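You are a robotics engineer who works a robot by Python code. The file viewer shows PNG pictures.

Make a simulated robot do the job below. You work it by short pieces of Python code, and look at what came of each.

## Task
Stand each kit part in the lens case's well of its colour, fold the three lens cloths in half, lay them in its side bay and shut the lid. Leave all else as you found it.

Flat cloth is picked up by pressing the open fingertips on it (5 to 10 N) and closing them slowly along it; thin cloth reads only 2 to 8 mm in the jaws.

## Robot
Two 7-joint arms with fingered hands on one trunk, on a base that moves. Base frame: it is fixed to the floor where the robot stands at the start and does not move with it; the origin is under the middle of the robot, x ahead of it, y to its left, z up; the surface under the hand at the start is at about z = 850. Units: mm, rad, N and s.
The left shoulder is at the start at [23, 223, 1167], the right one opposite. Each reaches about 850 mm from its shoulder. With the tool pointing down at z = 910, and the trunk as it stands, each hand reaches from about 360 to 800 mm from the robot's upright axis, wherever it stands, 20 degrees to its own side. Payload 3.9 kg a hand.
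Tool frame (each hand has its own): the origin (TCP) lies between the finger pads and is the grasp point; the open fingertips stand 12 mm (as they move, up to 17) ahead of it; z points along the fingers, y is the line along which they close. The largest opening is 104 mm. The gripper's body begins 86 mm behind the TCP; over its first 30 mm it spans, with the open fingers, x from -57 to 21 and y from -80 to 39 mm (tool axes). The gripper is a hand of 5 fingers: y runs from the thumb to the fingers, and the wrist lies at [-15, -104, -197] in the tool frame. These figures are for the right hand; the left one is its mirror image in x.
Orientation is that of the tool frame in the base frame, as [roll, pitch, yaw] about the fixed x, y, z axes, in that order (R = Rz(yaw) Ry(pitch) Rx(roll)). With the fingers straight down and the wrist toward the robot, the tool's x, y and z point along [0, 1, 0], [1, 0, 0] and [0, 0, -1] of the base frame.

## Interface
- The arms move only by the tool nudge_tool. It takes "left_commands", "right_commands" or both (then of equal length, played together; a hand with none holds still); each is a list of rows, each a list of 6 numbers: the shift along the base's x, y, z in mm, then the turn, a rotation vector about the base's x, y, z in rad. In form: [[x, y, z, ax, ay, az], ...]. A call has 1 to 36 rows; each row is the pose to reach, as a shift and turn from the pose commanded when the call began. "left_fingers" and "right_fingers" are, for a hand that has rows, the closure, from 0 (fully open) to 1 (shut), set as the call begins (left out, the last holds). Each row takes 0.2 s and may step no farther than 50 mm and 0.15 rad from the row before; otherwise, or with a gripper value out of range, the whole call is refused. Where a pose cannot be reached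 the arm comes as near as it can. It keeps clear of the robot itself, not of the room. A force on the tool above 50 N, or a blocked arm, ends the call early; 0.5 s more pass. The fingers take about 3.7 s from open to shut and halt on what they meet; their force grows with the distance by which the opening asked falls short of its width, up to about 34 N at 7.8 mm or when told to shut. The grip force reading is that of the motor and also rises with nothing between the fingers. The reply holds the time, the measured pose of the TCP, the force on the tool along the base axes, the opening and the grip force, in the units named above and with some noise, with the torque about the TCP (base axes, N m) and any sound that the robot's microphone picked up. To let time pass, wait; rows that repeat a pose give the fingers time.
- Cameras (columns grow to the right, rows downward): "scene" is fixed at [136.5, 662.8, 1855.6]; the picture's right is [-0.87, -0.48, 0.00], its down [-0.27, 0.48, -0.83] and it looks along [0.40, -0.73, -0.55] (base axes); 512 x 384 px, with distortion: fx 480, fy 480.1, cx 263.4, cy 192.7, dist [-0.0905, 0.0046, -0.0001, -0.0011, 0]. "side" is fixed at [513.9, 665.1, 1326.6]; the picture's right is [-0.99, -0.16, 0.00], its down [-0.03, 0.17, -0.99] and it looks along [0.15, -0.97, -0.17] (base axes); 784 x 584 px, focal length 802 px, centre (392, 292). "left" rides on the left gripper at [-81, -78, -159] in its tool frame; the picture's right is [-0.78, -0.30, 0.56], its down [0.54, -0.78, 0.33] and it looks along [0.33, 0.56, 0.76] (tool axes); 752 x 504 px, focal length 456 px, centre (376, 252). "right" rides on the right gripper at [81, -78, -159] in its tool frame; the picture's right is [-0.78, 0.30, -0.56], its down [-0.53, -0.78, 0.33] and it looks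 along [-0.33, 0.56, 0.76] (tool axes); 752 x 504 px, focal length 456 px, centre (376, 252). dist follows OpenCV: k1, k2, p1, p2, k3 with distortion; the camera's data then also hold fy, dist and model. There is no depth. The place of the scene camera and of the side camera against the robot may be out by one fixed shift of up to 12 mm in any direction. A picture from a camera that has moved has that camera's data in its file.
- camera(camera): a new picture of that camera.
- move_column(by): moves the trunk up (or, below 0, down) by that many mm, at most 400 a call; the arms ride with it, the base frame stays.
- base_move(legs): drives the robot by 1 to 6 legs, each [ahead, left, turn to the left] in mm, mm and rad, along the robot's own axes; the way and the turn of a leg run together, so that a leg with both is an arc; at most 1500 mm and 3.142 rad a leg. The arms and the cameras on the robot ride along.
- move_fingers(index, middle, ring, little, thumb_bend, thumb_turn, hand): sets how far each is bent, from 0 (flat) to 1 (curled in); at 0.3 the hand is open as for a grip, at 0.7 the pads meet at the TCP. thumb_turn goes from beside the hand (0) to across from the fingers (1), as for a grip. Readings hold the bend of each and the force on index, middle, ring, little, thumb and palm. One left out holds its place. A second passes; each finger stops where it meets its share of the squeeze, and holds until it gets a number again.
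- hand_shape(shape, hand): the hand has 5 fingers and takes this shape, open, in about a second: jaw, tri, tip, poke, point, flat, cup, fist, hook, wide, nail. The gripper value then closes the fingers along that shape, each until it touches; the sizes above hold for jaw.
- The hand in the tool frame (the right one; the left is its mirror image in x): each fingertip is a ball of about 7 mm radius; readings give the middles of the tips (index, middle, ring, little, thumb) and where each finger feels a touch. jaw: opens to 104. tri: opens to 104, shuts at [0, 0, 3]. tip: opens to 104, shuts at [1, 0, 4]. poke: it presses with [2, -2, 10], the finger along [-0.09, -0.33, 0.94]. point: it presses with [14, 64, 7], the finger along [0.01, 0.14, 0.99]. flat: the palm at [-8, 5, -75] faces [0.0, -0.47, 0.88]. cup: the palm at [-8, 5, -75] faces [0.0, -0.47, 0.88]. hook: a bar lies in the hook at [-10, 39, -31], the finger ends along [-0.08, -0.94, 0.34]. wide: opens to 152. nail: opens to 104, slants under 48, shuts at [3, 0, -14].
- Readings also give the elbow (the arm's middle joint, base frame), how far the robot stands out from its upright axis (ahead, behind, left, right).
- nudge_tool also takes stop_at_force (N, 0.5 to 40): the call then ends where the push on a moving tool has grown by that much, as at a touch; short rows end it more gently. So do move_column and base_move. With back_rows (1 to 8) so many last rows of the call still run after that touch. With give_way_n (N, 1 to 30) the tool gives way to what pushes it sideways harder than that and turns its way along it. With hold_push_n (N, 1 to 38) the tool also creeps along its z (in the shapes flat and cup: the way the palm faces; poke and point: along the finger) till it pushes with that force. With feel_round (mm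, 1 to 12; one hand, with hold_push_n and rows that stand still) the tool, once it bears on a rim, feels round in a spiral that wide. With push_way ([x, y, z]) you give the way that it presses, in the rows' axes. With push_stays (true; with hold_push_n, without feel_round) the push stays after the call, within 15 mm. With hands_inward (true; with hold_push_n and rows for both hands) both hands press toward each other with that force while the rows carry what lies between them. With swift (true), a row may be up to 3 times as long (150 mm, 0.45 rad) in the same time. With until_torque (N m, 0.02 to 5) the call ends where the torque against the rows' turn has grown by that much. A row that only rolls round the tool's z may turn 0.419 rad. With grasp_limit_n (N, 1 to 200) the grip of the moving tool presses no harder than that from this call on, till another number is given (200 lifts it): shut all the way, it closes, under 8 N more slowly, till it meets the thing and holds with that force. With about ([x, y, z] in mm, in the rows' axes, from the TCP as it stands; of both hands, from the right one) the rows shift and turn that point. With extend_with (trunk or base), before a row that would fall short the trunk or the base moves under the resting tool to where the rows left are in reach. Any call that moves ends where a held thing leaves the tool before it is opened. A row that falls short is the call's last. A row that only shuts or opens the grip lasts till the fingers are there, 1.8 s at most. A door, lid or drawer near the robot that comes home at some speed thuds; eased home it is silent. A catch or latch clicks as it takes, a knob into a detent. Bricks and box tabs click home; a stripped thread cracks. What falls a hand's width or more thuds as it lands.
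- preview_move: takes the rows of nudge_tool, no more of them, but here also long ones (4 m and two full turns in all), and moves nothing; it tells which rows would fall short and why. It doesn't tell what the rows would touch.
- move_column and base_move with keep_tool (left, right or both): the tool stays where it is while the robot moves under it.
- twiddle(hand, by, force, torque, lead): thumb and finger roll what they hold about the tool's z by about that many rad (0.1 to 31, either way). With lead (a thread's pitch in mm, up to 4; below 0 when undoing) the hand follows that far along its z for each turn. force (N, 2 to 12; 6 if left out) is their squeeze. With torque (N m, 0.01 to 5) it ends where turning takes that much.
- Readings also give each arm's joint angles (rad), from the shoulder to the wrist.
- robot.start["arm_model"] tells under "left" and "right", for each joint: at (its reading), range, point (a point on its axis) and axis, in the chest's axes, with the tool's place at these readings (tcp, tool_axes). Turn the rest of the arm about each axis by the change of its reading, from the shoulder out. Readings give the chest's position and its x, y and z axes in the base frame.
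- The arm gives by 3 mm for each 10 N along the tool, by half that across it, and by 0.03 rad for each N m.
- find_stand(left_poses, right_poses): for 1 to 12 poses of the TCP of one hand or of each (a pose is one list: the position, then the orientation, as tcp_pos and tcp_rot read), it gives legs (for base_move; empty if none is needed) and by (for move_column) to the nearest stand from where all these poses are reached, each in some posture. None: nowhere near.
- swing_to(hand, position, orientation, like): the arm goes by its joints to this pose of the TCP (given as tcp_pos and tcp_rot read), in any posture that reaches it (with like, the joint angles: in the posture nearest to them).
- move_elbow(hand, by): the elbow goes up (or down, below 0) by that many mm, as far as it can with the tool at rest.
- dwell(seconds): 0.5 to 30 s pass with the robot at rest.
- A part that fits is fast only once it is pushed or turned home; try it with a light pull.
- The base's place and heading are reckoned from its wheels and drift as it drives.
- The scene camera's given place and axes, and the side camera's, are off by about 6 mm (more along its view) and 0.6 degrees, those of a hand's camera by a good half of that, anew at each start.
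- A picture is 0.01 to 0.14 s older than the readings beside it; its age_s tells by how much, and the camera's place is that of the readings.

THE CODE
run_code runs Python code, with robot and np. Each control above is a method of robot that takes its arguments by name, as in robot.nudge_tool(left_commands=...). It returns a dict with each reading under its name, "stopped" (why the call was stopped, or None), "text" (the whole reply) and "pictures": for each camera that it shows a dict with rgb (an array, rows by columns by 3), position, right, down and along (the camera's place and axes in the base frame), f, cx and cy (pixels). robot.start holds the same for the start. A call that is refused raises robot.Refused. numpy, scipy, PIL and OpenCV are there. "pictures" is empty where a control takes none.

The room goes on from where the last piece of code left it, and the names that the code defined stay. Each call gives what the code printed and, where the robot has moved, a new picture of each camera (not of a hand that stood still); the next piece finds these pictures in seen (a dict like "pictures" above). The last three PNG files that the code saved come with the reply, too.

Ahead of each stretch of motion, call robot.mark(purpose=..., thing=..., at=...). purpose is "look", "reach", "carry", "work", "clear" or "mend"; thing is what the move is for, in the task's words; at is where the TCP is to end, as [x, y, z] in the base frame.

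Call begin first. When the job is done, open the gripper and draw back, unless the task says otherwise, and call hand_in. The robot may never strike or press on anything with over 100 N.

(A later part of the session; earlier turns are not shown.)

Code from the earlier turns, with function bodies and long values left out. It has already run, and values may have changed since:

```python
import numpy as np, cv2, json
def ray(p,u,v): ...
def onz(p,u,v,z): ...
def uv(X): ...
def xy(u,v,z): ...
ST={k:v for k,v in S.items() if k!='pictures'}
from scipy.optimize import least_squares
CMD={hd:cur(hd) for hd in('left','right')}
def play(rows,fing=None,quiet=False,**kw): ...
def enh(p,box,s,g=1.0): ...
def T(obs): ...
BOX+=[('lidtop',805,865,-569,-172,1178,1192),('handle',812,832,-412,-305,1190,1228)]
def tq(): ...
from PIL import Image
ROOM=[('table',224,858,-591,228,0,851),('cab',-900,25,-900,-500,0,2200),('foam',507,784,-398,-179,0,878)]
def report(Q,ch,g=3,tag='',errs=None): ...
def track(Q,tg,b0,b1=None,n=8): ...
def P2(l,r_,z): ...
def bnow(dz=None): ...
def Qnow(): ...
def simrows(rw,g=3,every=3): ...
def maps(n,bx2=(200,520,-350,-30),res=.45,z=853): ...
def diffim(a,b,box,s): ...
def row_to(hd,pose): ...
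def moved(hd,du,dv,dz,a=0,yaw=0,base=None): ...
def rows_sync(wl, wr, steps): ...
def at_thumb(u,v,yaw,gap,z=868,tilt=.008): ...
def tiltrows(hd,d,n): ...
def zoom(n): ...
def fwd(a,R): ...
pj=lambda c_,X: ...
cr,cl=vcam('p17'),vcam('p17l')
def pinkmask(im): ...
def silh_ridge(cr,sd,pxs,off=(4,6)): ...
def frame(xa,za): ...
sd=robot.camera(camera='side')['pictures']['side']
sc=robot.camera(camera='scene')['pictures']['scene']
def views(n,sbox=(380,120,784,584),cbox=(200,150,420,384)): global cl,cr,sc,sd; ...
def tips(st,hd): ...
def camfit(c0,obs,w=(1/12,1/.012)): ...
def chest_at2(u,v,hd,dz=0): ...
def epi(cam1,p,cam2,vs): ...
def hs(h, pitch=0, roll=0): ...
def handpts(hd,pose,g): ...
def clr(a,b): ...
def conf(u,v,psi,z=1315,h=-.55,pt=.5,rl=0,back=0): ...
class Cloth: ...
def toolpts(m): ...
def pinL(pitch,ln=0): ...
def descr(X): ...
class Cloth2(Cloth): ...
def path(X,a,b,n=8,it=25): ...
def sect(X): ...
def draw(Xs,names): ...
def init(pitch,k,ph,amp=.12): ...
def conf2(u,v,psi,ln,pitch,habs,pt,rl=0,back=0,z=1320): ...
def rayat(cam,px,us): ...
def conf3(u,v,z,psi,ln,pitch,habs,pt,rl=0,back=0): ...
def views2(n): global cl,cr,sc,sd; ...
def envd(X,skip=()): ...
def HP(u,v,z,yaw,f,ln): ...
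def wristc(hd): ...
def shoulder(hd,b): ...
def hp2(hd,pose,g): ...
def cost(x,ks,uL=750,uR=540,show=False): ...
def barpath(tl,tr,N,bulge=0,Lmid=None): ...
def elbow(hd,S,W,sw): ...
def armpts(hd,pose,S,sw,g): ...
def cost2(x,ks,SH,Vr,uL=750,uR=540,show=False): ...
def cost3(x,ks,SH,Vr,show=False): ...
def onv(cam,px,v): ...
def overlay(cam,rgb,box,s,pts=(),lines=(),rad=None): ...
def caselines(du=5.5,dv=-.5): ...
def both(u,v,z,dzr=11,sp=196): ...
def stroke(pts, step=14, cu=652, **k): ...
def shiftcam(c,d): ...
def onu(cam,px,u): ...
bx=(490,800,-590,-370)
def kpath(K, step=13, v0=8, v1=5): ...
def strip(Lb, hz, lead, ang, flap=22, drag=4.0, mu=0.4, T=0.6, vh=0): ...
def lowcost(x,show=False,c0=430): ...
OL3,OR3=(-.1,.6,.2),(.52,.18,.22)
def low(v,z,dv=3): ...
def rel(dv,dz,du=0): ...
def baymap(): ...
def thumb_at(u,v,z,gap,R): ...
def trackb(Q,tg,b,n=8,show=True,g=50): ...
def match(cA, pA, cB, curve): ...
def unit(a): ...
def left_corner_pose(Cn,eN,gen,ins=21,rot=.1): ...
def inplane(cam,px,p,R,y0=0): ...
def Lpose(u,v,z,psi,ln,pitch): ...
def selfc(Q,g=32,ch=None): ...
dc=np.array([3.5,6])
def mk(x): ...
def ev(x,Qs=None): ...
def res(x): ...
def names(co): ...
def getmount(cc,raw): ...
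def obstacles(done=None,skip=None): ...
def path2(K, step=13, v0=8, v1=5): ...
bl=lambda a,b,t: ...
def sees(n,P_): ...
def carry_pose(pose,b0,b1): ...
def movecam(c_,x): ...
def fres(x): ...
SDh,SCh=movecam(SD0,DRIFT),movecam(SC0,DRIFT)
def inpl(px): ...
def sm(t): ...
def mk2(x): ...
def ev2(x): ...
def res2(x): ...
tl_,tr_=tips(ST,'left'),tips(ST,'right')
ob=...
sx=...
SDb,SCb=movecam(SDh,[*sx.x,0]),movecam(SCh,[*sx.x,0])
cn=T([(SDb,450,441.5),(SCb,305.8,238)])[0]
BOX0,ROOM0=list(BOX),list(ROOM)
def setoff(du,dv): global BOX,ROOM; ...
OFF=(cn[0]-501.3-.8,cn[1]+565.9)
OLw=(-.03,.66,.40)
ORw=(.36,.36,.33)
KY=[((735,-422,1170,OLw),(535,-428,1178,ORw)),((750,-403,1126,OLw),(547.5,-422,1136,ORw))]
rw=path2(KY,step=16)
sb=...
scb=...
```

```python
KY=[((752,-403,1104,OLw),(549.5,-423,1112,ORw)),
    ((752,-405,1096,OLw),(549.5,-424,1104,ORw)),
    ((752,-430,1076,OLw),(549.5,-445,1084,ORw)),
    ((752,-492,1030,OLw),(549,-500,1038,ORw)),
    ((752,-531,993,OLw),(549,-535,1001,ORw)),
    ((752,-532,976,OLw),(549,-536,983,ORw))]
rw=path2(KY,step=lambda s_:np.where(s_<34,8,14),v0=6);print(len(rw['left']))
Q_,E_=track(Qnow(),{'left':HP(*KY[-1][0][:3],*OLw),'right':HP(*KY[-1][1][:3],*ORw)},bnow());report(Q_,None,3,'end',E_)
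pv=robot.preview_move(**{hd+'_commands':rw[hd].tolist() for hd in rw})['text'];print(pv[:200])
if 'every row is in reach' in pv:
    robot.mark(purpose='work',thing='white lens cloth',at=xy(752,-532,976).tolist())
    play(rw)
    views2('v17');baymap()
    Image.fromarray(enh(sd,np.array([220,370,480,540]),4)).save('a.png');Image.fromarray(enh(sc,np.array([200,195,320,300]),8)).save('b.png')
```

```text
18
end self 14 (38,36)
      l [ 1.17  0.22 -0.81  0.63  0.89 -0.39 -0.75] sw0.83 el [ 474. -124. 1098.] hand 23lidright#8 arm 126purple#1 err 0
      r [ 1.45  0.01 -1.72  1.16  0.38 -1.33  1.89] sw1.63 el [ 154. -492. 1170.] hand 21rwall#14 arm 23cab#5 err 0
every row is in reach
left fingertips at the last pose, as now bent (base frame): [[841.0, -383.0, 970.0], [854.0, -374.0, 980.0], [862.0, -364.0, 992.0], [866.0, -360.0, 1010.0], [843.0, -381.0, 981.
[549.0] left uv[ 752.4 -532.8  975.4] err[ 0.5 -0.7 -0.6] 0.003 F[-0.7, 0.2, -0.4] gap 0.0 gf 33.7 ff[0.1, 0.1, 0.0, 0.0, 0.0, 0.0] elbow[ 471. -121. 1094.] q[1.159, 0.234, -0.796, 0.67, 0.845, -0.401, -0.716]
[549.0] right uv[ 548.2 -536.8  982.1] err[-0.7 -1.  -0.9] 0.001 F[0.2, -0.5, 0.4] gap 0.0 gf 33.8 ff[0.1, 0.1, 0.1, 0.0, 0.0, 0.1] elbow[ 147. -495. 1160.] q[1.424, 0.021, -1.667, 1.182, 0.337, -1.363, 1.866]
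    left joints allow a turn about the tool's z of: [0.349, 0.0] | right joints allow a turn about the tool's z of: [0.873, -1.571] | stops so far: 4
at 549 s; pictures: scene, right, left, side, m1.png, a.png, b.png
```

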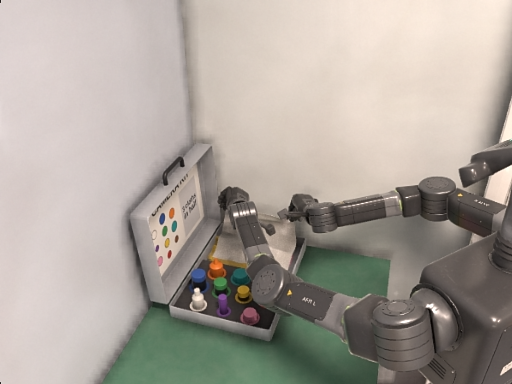

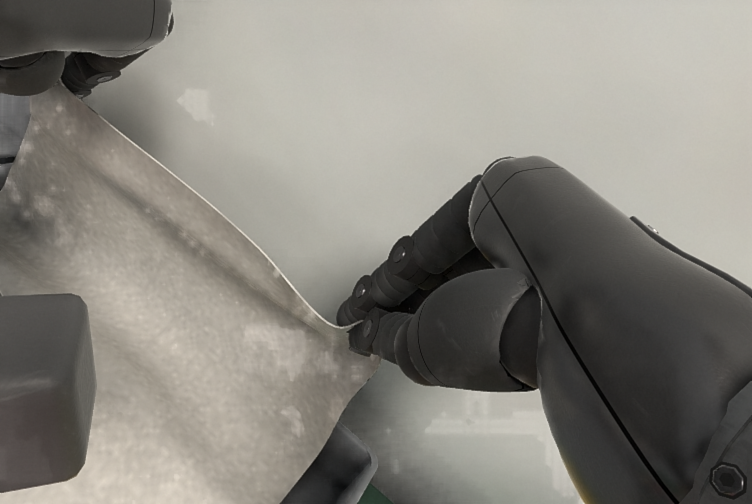

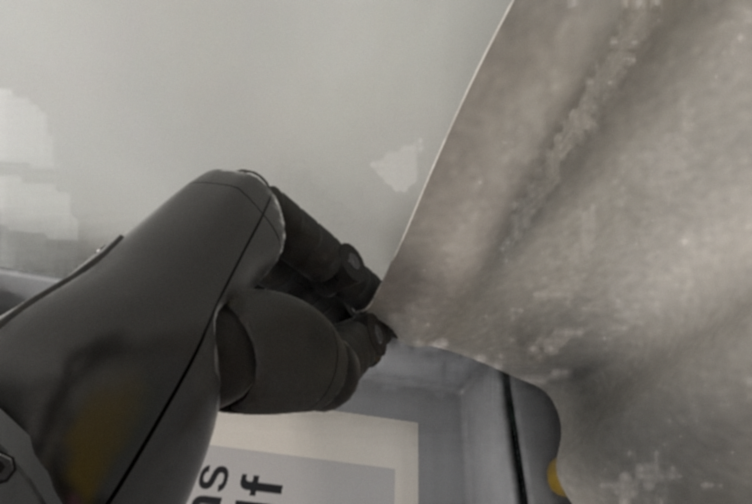

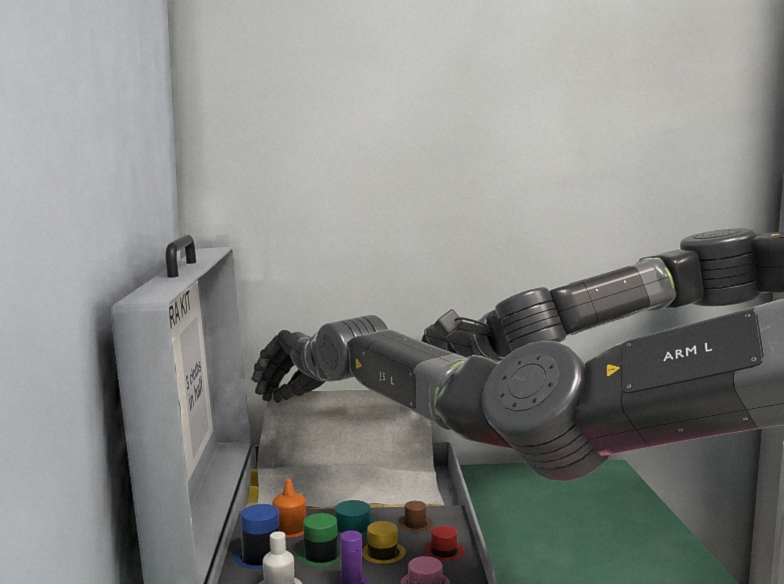

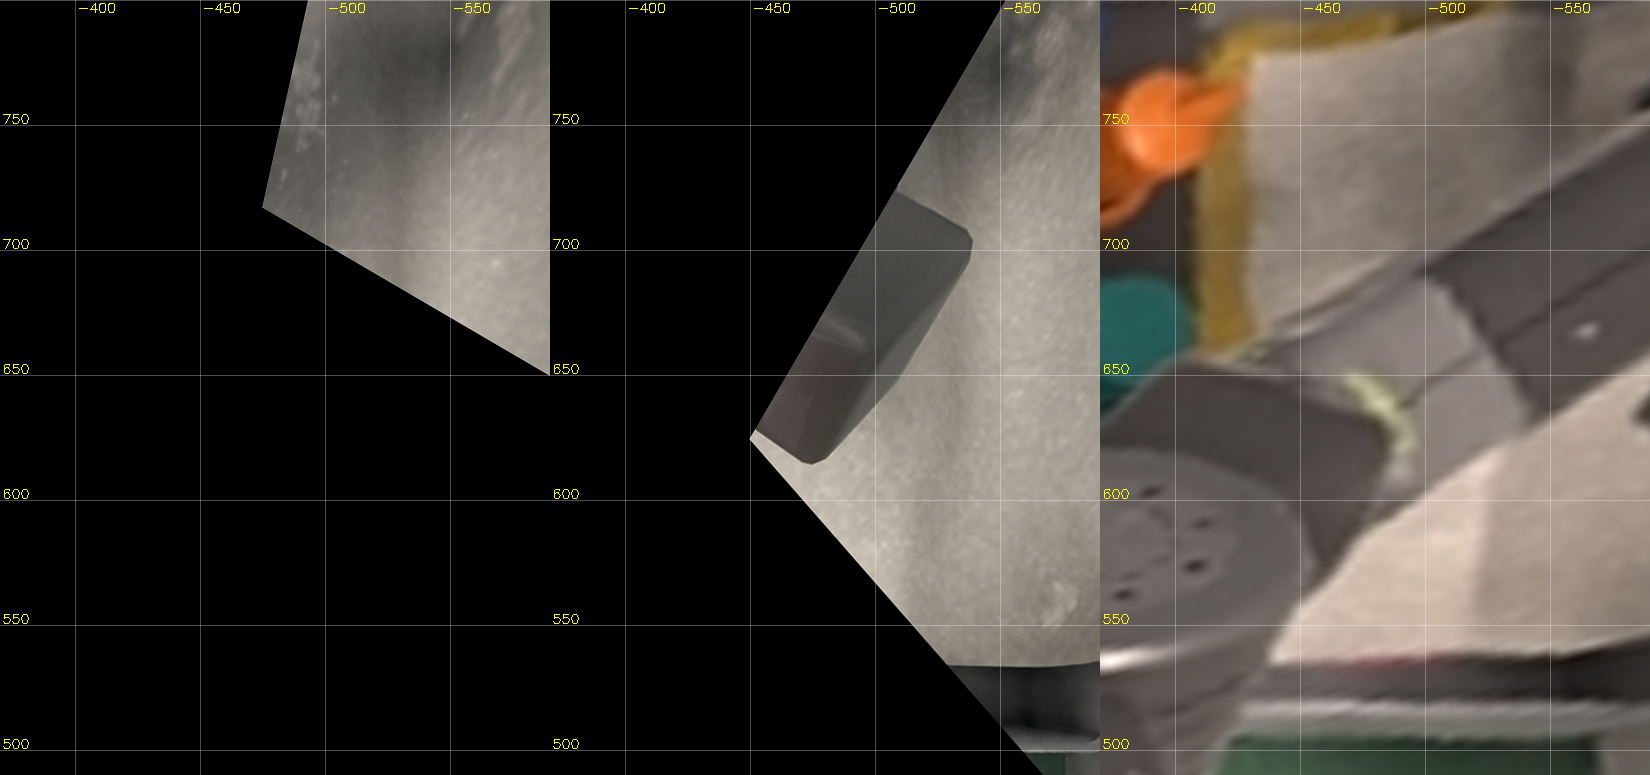

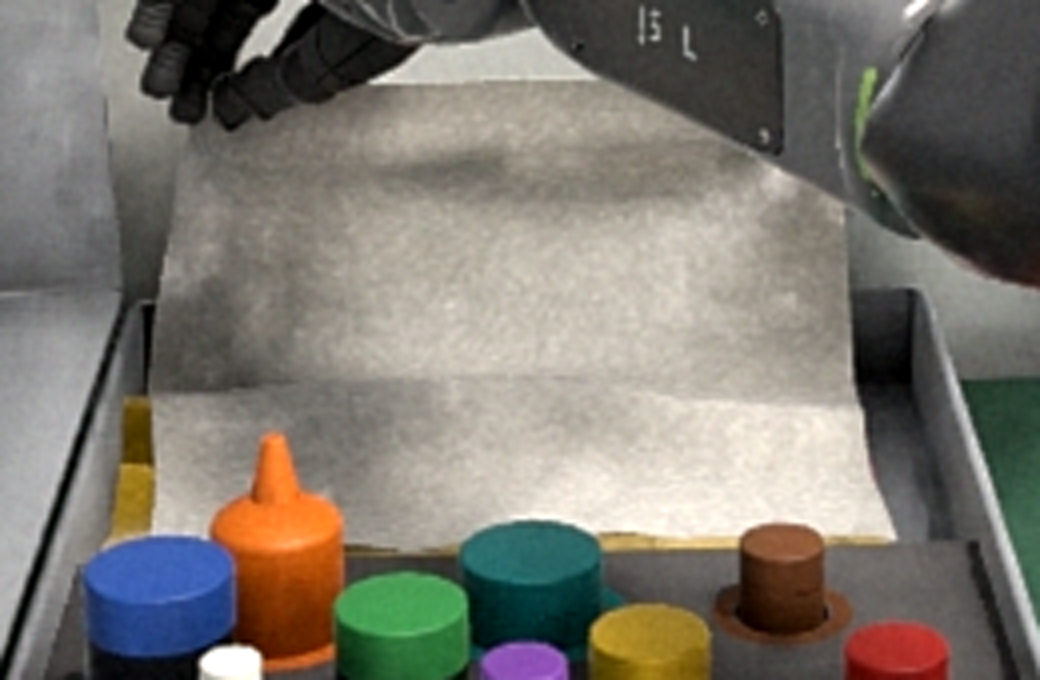

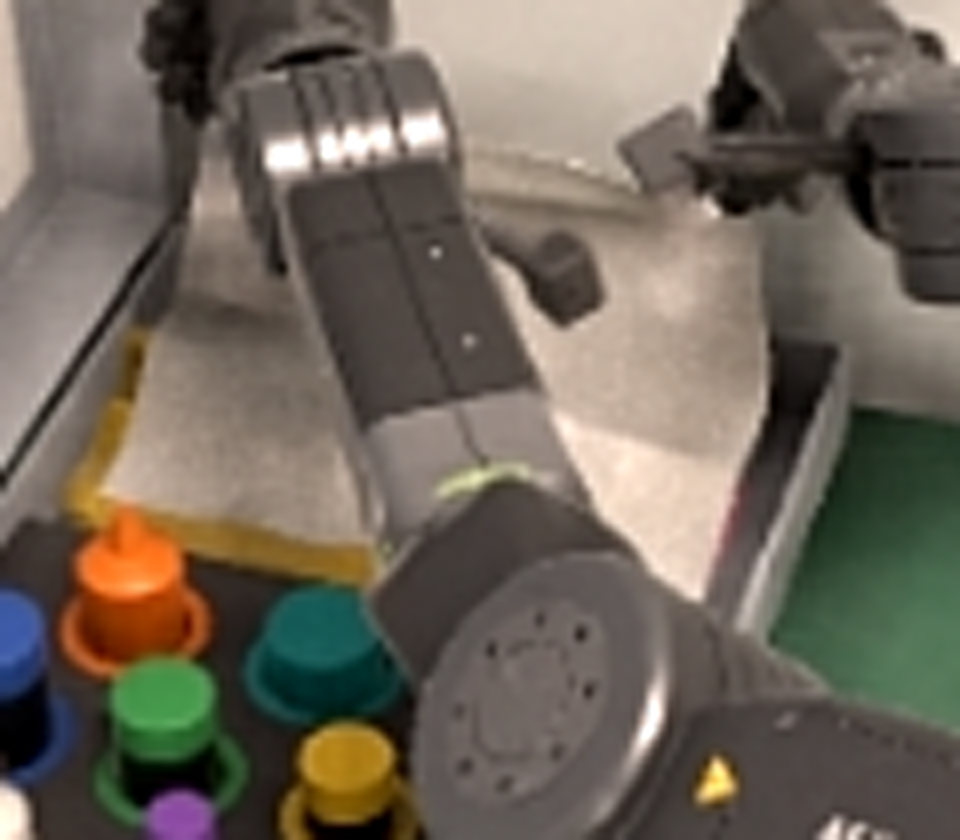

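```python
import inspect
print(OLw,ORw,OL3,OR3)
views2('v18')
```

```text
(-0.03, 0.66, 0.4) (0.36, 0.36, 0.33) (-0.1, 0.6, 0.2) (0.52, 0.18, 0.22)
at 549 s; pictures: none, as the robot has not moved
```

```python
Image.fromarray(np.vstack([cl['rgb'],cr['rgb']])).save('a.png')
Image.fromarray(sd['rgb']).save('b.png')
baymap()
print(uv(CMD['left'][0]),uv(CMD['right'][0]),bx)
```

```text
[ 752. -532.  976.] [ 549. -536.  983.] (490, 800, -590, -370)
at 549 s; pictures: a.png, b.png, m1.png
```

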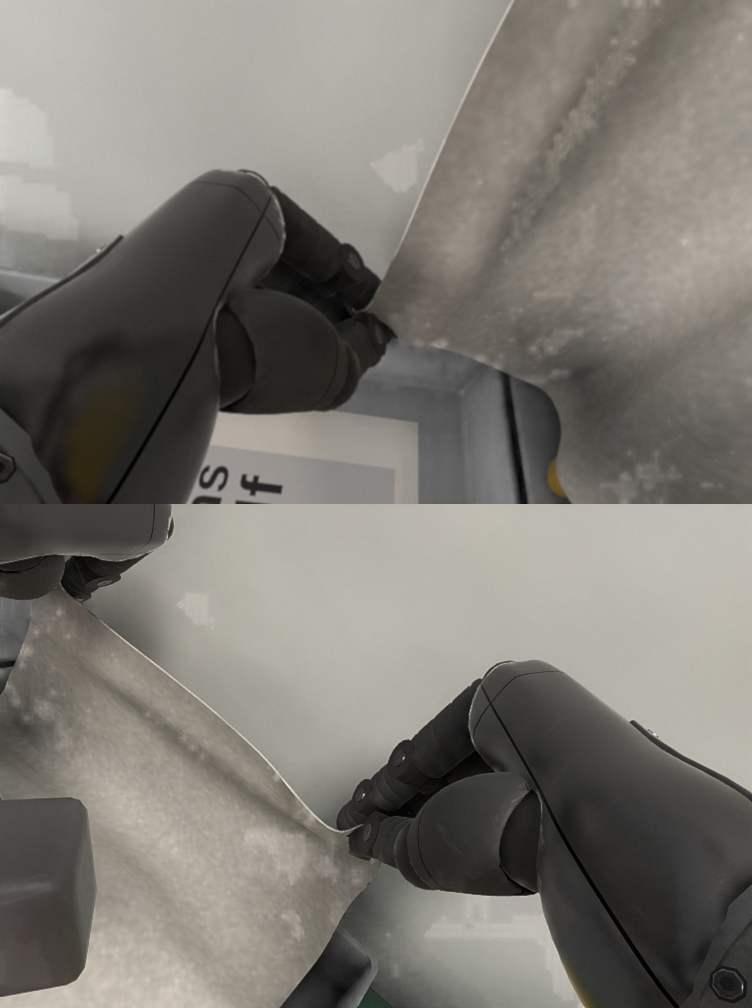

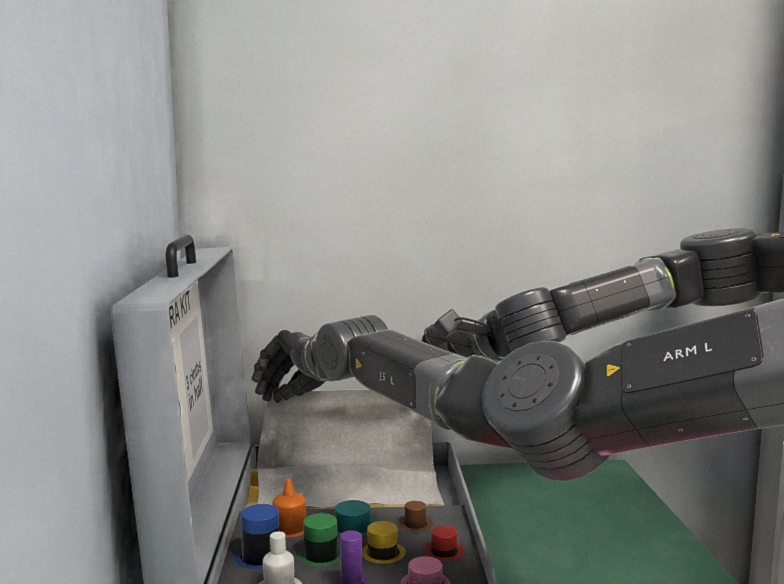

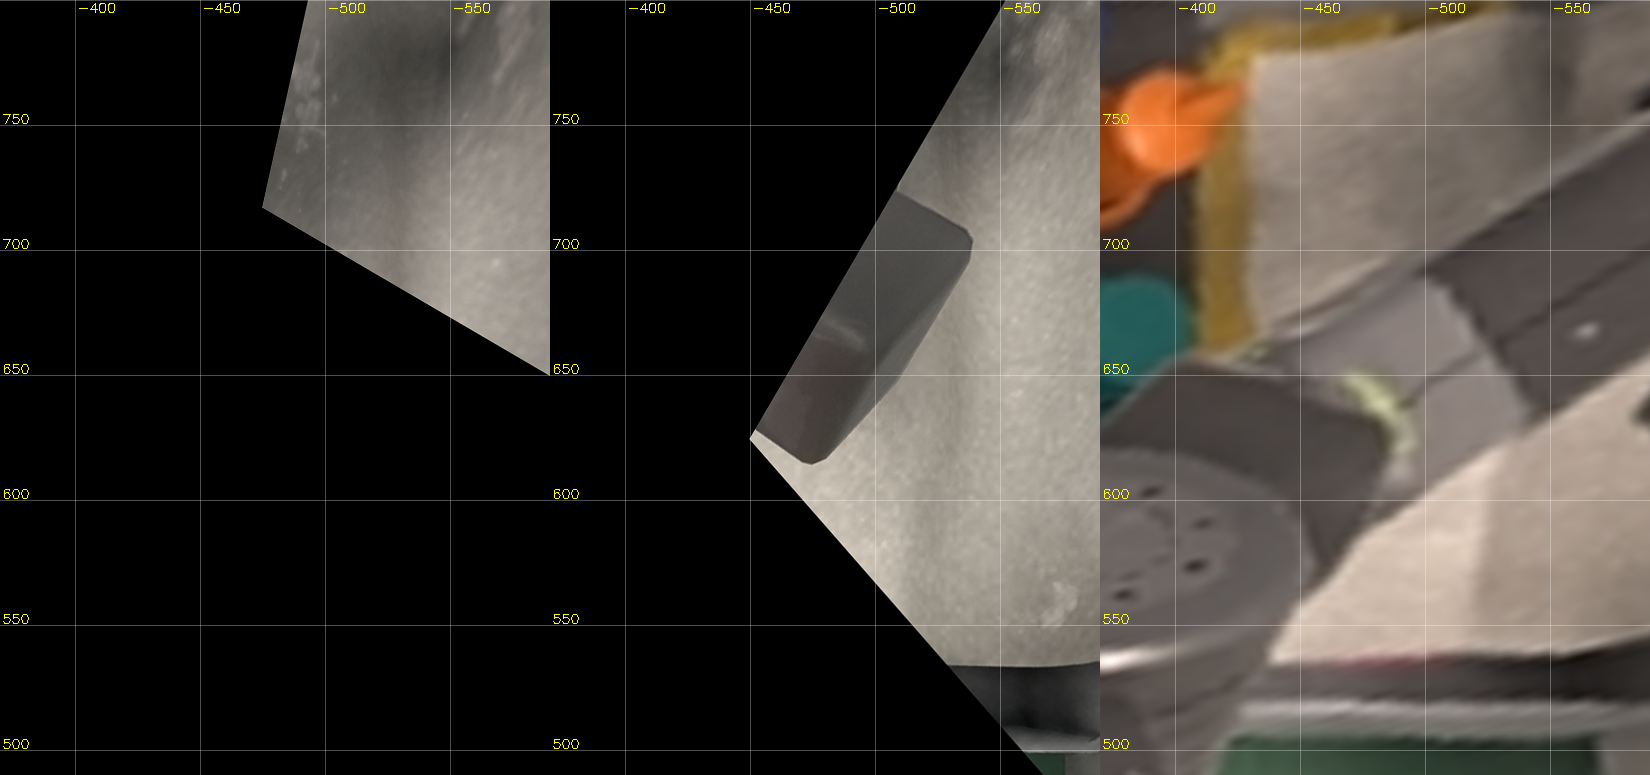

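```python
print('KY old',KY)
KW=[((753,-506,948,bl(OLw,OL3,.3)),(549,-508,952,bl(ORw,OR3,.3))),
    ((753,-477,926,bl(OLw,OL3,.75)),(549,-477,927,bl(ORw,OR3,.75))),
    ((753,-459,913,OL3),(549,-458,913,OR3))]
rw=path2(KW,step=11);print(len(rw['left']));simrows(rw,3,2)
```

```text
KY old [((752, -403, 1104, (-0.03, 0.66, 0.4)), (549.5, -423, 1112, (0.36, 0.36, 0.33))), ((752, -405, 1096, (-0.03, 0.66, 0.4)), (549.5, -424, 1104, (0.36, 0.36, 0.33))), ((752, -430, 1076, (-0.03, 0.66, 0.4)), (549.5, -445, 1084, (0.36, 0.36, 0.33))), ((752, -492, 1030, (-0.03, 0.66, 0.4)), (549, -500, 1038, (0.36, 0.36, 0.33))), ((752, -531, 993, (-0.03, 0.66, 0.4)), (549, -535, 1001, (0.36, 0.36, 0.33))), ((752, -532, 976, (-0.03, 0.66, 0.4)), (549, -536, 983, (0.36, 0.36, 0.33)))]
11
row1 self 14 (38,36)
      l [ 1.15  0.25 -0.8   0.69  0.85 -0.41 -0.72] sw0.83 el [ 476. -116. 1090.] hand 29lidright#8 arm 119purple#1 err 0
      r [ 1.42  0.01 -1.67  1.17  0.34 -1.36  1.86] sw1.57 el [ 153. -492. 1157.] hand 28rwall#14 arm 22cab#5 err 0
row3 self 12 (38,36)
      l [ 1.12  0.28 -0.81  0.72  0.87 -0.44 -0.74] sw0.85 el [ 479. -107. 1084.] hand 39lidright#8 arm 110purple#1 err 0
      r [ 1.4  -0.02 -1.68  1.16  0.35 -1.37  1.85] sw1.56 el [ 157. -485. 1151.] hand 40rwall#14 arm 28cab#5 err 0
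row5 self 9 (38,36)
      l [ 1.11  0.3  -0.82  0.75  0.89 -0.48 -0.77] sw0.87 el [ 482.  -97. 1080.] hand 41lidlow#16 arm 103purple#1 err 0
      r [ 1.38 -0.05 -1.69  1.14  0.37 -1.37  1.82] sw1.56 el [ 162. -477. 1146.] hand 44near#8 arm 35cab#5 err 0
row7 self 7 (38,36)
      l [ 1.1   0.33 -0.83  0.77  0.92 -0.53 -0.79] sw0.89 el [ 486.  -89. 1079.] hand 34lidlow#16 arm 99purple#1 err 0
      r [ 1.37 -0.08 -1.69  1.11  0.4  -1.37  1.78] sw1.55 el [ 167. -469. 1142.] hand 33near#8 arm 43cab#5 err 0
row9 self 6 (38,36)
      l [ 1.09  0.36 -0.84  0.8   0.94 -0.57 -0.82] sw0.91 el [ 489.  -80. 1077.] hand 26lidlow#4 arm 94purple#1 err 0
      r [ 1.35 -0.11 -1.69  1.09  0.43 -1.37  1.74] sw1.54 el [ 173. -459. 1138.] hand 23near#8 arm 50cab#5 err 0
row11 self 5 (38,36)
      l [ 1.08  0.38 -0.85  0.81  0.95 -0.61 -0.84] sw0.93 el [ 491.  -74. 1076.] hand 21lidlow#8 arm 92purple#1 err 0
      r [ 1.34 -0.13 -1.7   1.07  0.45 -1.36  1.72] sw1.53 el [ 176. -452. 1135.] hand 17near#8 arm 56cab#5 err 0
every row is in reach
left fingertips at the last pose, as now bent (base frame): [[826.0, -310.0, 905.0], [841.0, -304.0, 916.0], [851.0, -298.0, 929.0], [856.0, -298.0, 947.0], [830.0, -310.0, 917.0]]
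right fingertips at the last pose, as now bent (base frame): [[636.0, -342.0, 909.0], [622.0, -353.0, 908.0], [606.0, -361.0, 911.0], [595.0, -370.0, 922.0], [627.0, -344.0, 909.0]]
at 549 s; pictures: scene, side
```

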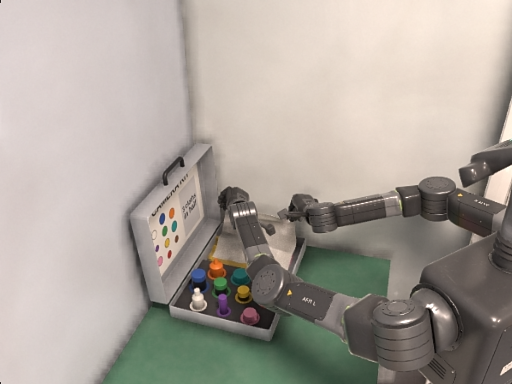

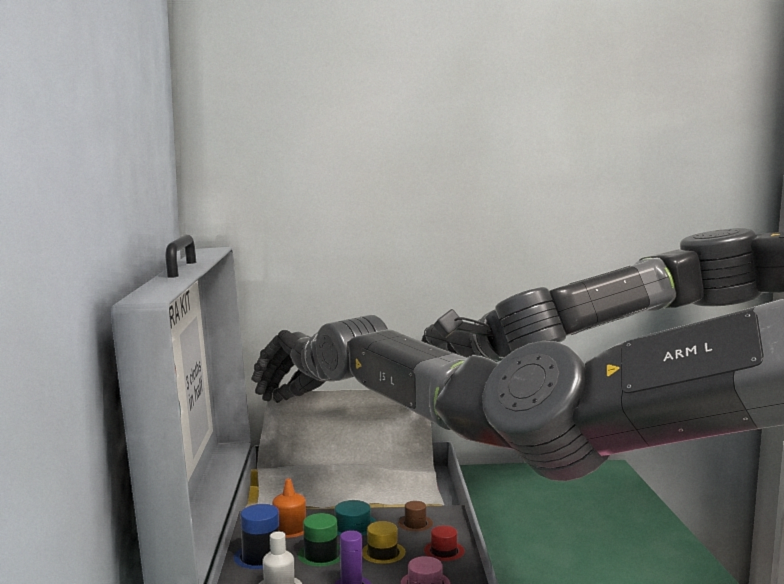

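```python
robot.mark(purpose='work',thing='white lens cloth (fold in half)',at=[float(x) for x in xy(650,-459,913)])
r=play(rw)
views2('v19');baymap()
Image.fromarray(np.vstack([cl['rgb'],cr['rgb']])).save('a.png')
Image.fromarray(sd['rgb'][380:584,200:520]).resize((1280,816),Image.BICUBIC).save('b.png')
```

```text
[551.7] left uv[ 752.6 -459.3  912.4] err[-0.3 -0.4 -0.6] 0.002 F[-3.3, -0.5, -0.4] gap 0.0 gf 34.3 ff[0.0, 0.0, 0.1, 0.1, 0.0, 0.0] elbow[ 488.  -74. 1077.] q[1.08, 0.38, -0.848, 0.813, 0.956, -0.609, -0.843]
[551.7] right uv[ 548.7 -459.4  912.2] err[-0.  -1.5 -0.8] 0.005 F[3.3, 0.2, 0.0] gap 0.0 gf 34.0 ff[0.0, 0.1, 0.0, 0.1, 0.0, 0.0] elbow[ 170. -453. 1125.] q[1.307, -0.12, -1.632, 1.073, 0.394, -1.375, 1.679]
    left joints allow a turn about the tool's z of: [0.349, -1.222] | right joints allow a turn about the tool's z of: [0.524, -1.222] | stops so far: 4
at 554 s; pictures: scene, right, left, side, m1.png, a.png, b.png
```

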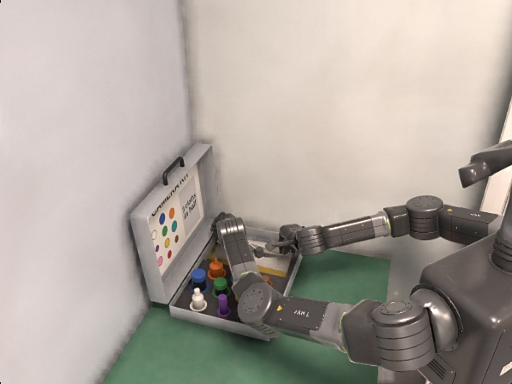

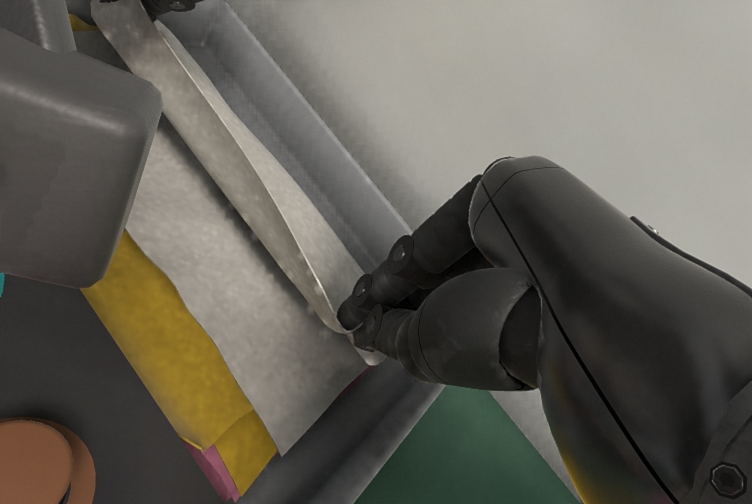

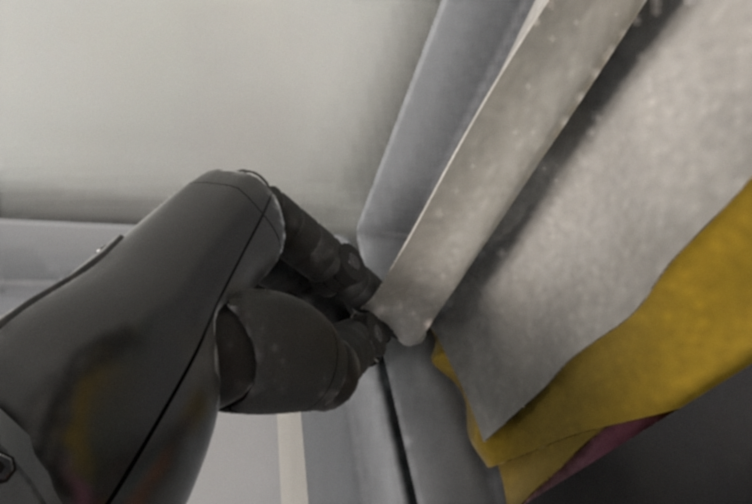

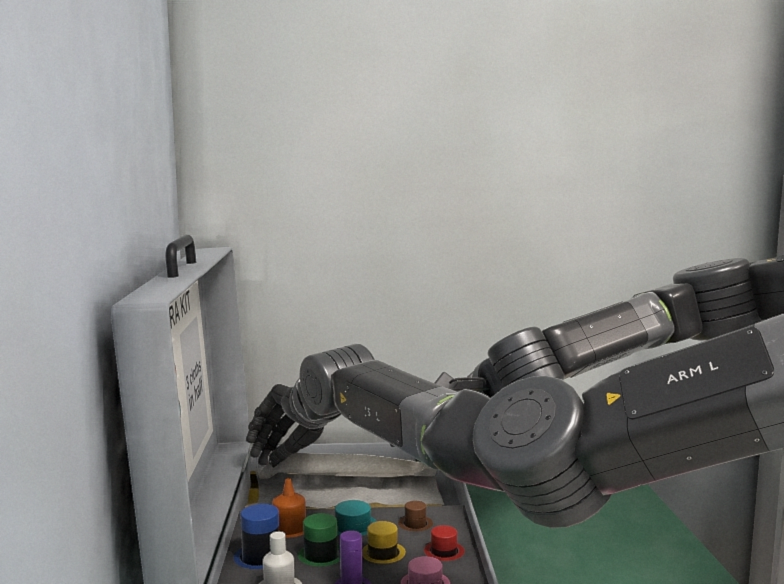

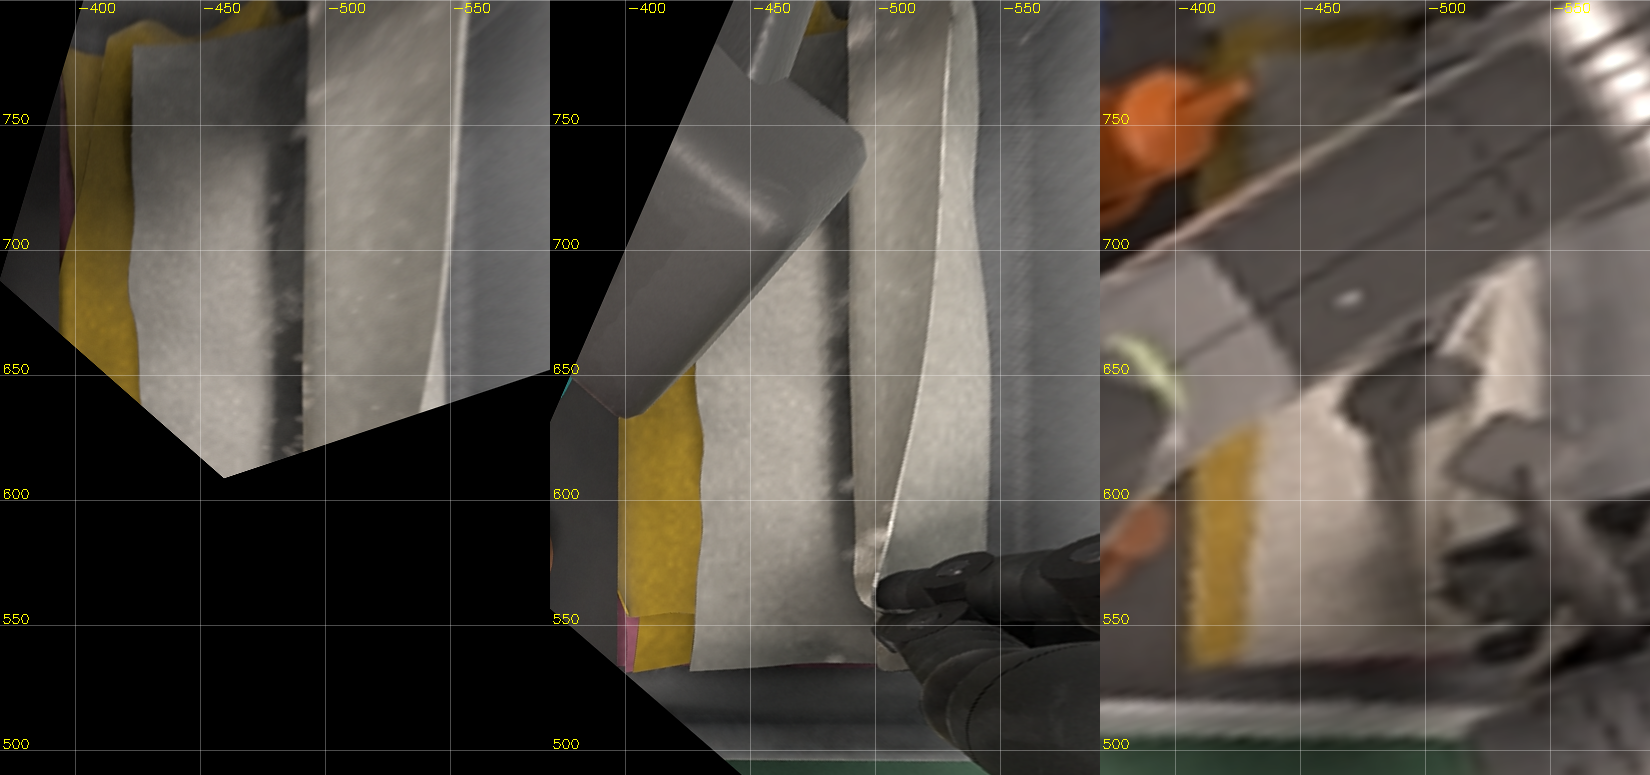

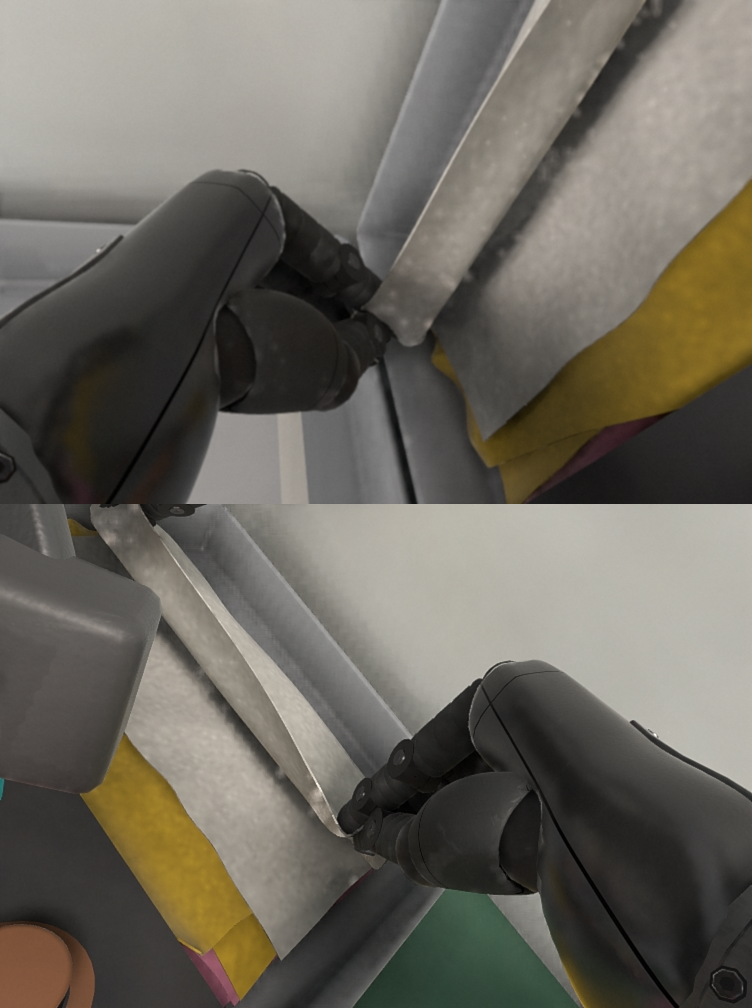

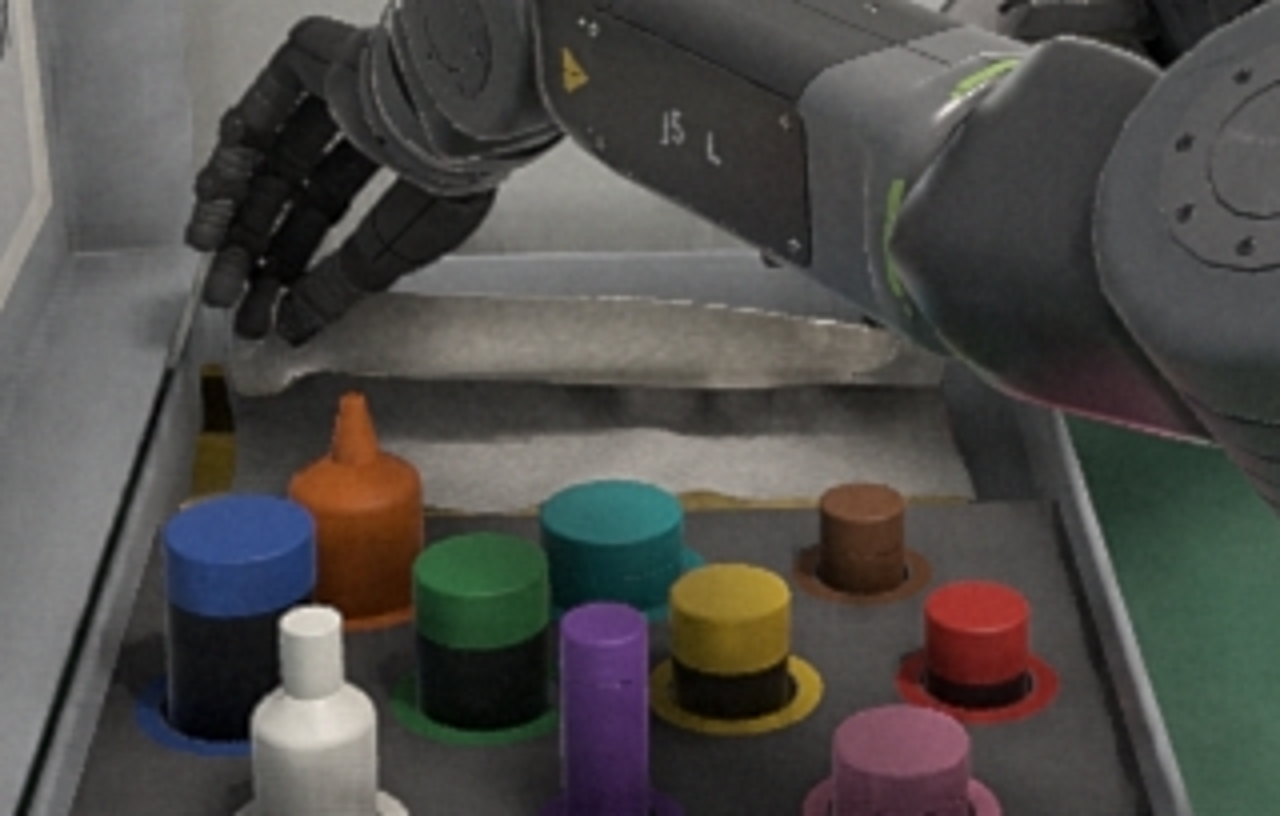

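```python
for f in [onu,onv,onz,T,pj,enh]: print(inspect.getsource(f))
enh(cr,(60,0,400,504),2).save('a.png') if hasattr(enh(cr,(60,0,400,504),2),'save') else None
enh(cl,(340,0,752,504),2).save('b.png')
```

```text
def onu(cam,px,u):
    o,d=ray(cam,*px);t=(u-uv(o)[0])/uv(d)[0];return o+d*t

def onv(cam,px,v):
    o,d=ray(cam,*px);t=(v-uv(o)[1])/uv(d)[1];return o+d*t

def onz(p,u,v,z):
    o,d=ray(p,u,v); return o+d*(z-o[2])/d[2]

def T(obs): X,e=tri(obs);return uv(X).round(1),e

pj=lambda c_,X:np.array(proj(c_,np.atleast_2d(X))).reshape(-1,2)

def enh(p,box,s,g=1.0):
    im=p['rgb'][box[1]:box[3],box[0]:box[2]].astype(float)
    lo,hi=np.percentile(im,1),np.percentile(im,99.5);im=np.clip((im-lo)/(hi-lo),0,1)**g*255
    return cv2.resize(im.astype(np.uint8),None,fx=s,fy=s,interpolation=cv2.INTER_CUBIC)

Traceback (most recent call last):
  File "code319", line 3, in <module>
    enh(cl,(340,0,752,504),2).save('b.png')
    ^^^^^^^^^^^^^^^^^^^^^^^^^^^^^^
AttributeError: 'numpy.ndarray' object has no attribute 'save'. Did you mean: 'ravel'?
at 554 s; pictures: none, as the robot has not moved
```

```python
Image.fromarray(enh(cr,(60,0,420,504),2)).save('a.png');Image.fromarray(enh(cl,(340,0,752,504),2)).save('b.png')
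def cross(c1,px1,c2,poly):
    # ray of c1 through px1 meets the surface spanned by c2's polyline
    o,d=ray(c1,*px1);ts=np.linspace(60,700,3000);P=o+ts[:,None]*d/np.linalg.norm(d);q=pj(c2,P);poly=np.array(poly,float);best=(1e9,None)
    for a,b in zip(poly[:-1],poly[1:]):
        f=np.clip((q-a)@(b-a)/((b-a)@(b-a)),0,1);e=np.linalg.norm(q-a-f[:,None]*(b-a),axis=1);i=e.argmin()
        if e[i]<best[0]: best=(e[i],P[i])
    return uv(best[1]).round(1),round(best[0],1)
S=lambda x,y:(200+x/4,380+y/4)
top=[S(385,292),S(620,298),S(750,310),S(880,326)];bend=[S(300,375),S(400,375),S(620,382),S(800,386),S(940,384)]
for p in [(190,62),(230,130),(262,185),(290,240),(315,290)]: print('top',p,cross(cr,np.array(p)+dc,SDb,top))
for p in [(165,110),(220,190),(280,275),(315,315)]: print('bend',p,cross(cr,np.array(p)+dc,SDb,bend))
for p in [(420,215),(470,130),(520,50)]: print('topL',p,cross(cl,p,SDb,top))
print('lower corner R',T([(cr,283+dc[0],456+dc[1]),(SDb,*S(975,497))]))
print('lower corner L',T([(cl,484,438),(SDb,*S(238,495))]))
for z in (875,880,885): print(z,uv(onz(cl,484,438,z)).round(),uv(onz(cr,283+dc[0],456+dc[1],z)).round(),uv(onz(cr,283,456,z)).round())
```

```text
top (190, 62) (array([ 692.1, -466.1,  922.1]), np.float64(0.0))
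top (230, 130) (array([ 650.4, -458. ,  923.1]), np.float64(0.0))
top (262, 185) (array([ 621.6, -454.7,  921.3]), np.float64(0.0))
top (290, 240) (array([ 595. , -449.5,  919.7]), np.float64(0.0))
top (315, 290) (array([ 572.4, -445.6,  917.8]), np.float64(0.0))
bend (165, 110) (array([ 689.8, -461.5,  894.9]), np.float64(0.0))
bend (220, 190) (array([ 641.6, -461.3,  891.9]), np.float64(0.0))
bend (280, 275) (array([ 591.9, -461.7,  889.2]), np.float64(0.0))
bend (315, 315) (array([ 567.7, -466.4,  886.6]), np.float64(0.0))
topL (420, 215) (array([ 677.8, -447.1,  929. ]), np.float64(0.0))
topL (470, 130) (array([ 649. , -444.6,  928.4]), np.float64(0.0))
topL (520, 50) (array([ 629.6, -444.6,  926.3]), np.float64(0.0))
lower corner R (array([ 530. , -425.2,  865. ]), [1.4, 1.4])
lower corner L (array([ 766. , -418.7,  874.6]), [1.5, 1.5])
875 [ 763. -417.  875.] [ 530. -419.  875.] [ 532. -420.  875.]
880 [ 756. -415.  880.] [ 530. -416.  880.] [ 533. -417.  880.]
885 [ 749. -412.  885.] [ 531. -413.  885.] [ 533. -414.  885.]
at 554 s; pictures: a.png, b.png
```

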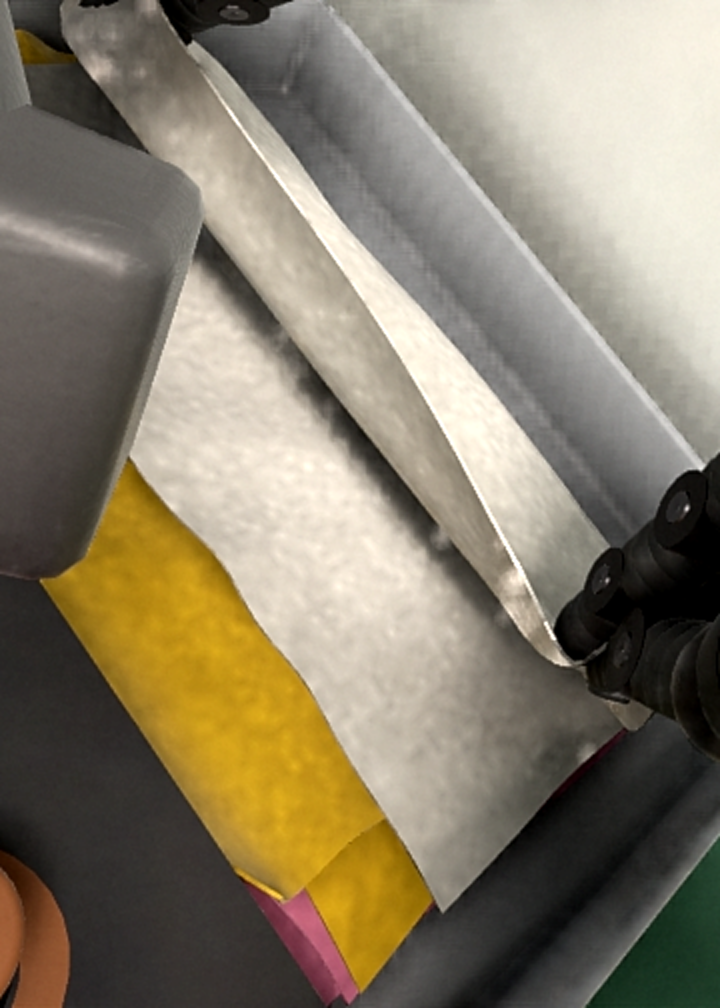

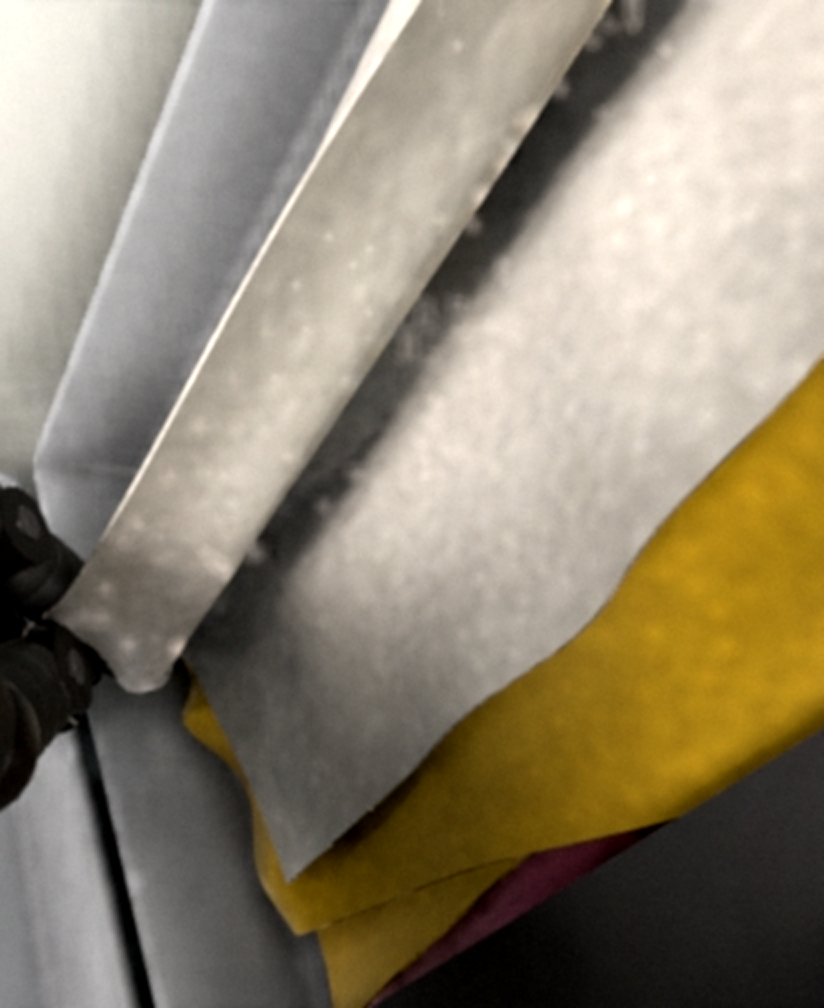

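```python
rw=path2([((752.5,-449,901,OL3),(549.5,-449,900,OR3))],step=5,v0=5,v1=4);simrows(rw,3,9)
robot.mark(purpose='work',thing='white lens cloth (fold in half)',at=[float(x) for x in xy(650,-449,901)])
r=play(rw,stop_at_force=4)
views2('v20');baymap()
```

```text
row4 self 5 (38,36)
      l [ 1.05  0.4  -0.85  0.84  0.95 -0.59 -0.84] sw0.94 el [ 491.  -64. 1068.] hand 13lidlow#8 arm 80purple#0 err 0
      r [ 1.28 -0.15 -1.65  1.04  0.38 -1.37  1.7 ] sw1.45 el [ 176. -443. 1118.] hand 8near#12 arm 61cab#5 err 0
every row is in reach
left fingertips at the last pose, as now bent (base frame): [[824.0, -300.0, 893.0], [840.0, -294.0, 904.0], [848.0, -288.0, 917.0], [854.0, -288.0, 935.0], [827.0, -300.0, 905.0]]
right fingertips at the last pose, as now bent (base frame): [[636.0, -333.0, 896.0], [623.0, -348.0, 894.0], [605.0, -352.0, 898.0], [593.0, -361.0, 909.0], [629.0, -340.0, 901.0]]
[558.8] left uv[ 752.5 -449.1  900.7] err[ 0.  -0.1 -0.3] 0.002 F[-3.1, -0.7, -1.0] gap 0.0 gf 34.4 ff[0.0, 0.0, 0.0, 0.0, 0.1, 0.1] elbow[ 488.  -63. 1069.] q[1.047, 0.403, -0.845, 0.843, 0.956, -0.593, -0.845]
[558.8] right uv[ 548.8 -450.2  899.3] err[-0.5 -1.3 -0.7] 0.006 F[2.0, 0.9, -0.5] gap 0.0 gf 33.5 ff[0.0, 0.0, 0.0, 0.0, 0.0, 0.0] elbow[ 171. -445. 1117.] q[1.281, -0.141, -1.642, 1.054, 0.374, -1.372, 1.698]
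    left joints allow a turn about the tool's z of: [0.524, -1.222] | right joints allow a turn about the tool's z of: [0.524, -1.222] | stops so far: 4
at 561 s; pictures: scene, right, left, side, m1.png
```

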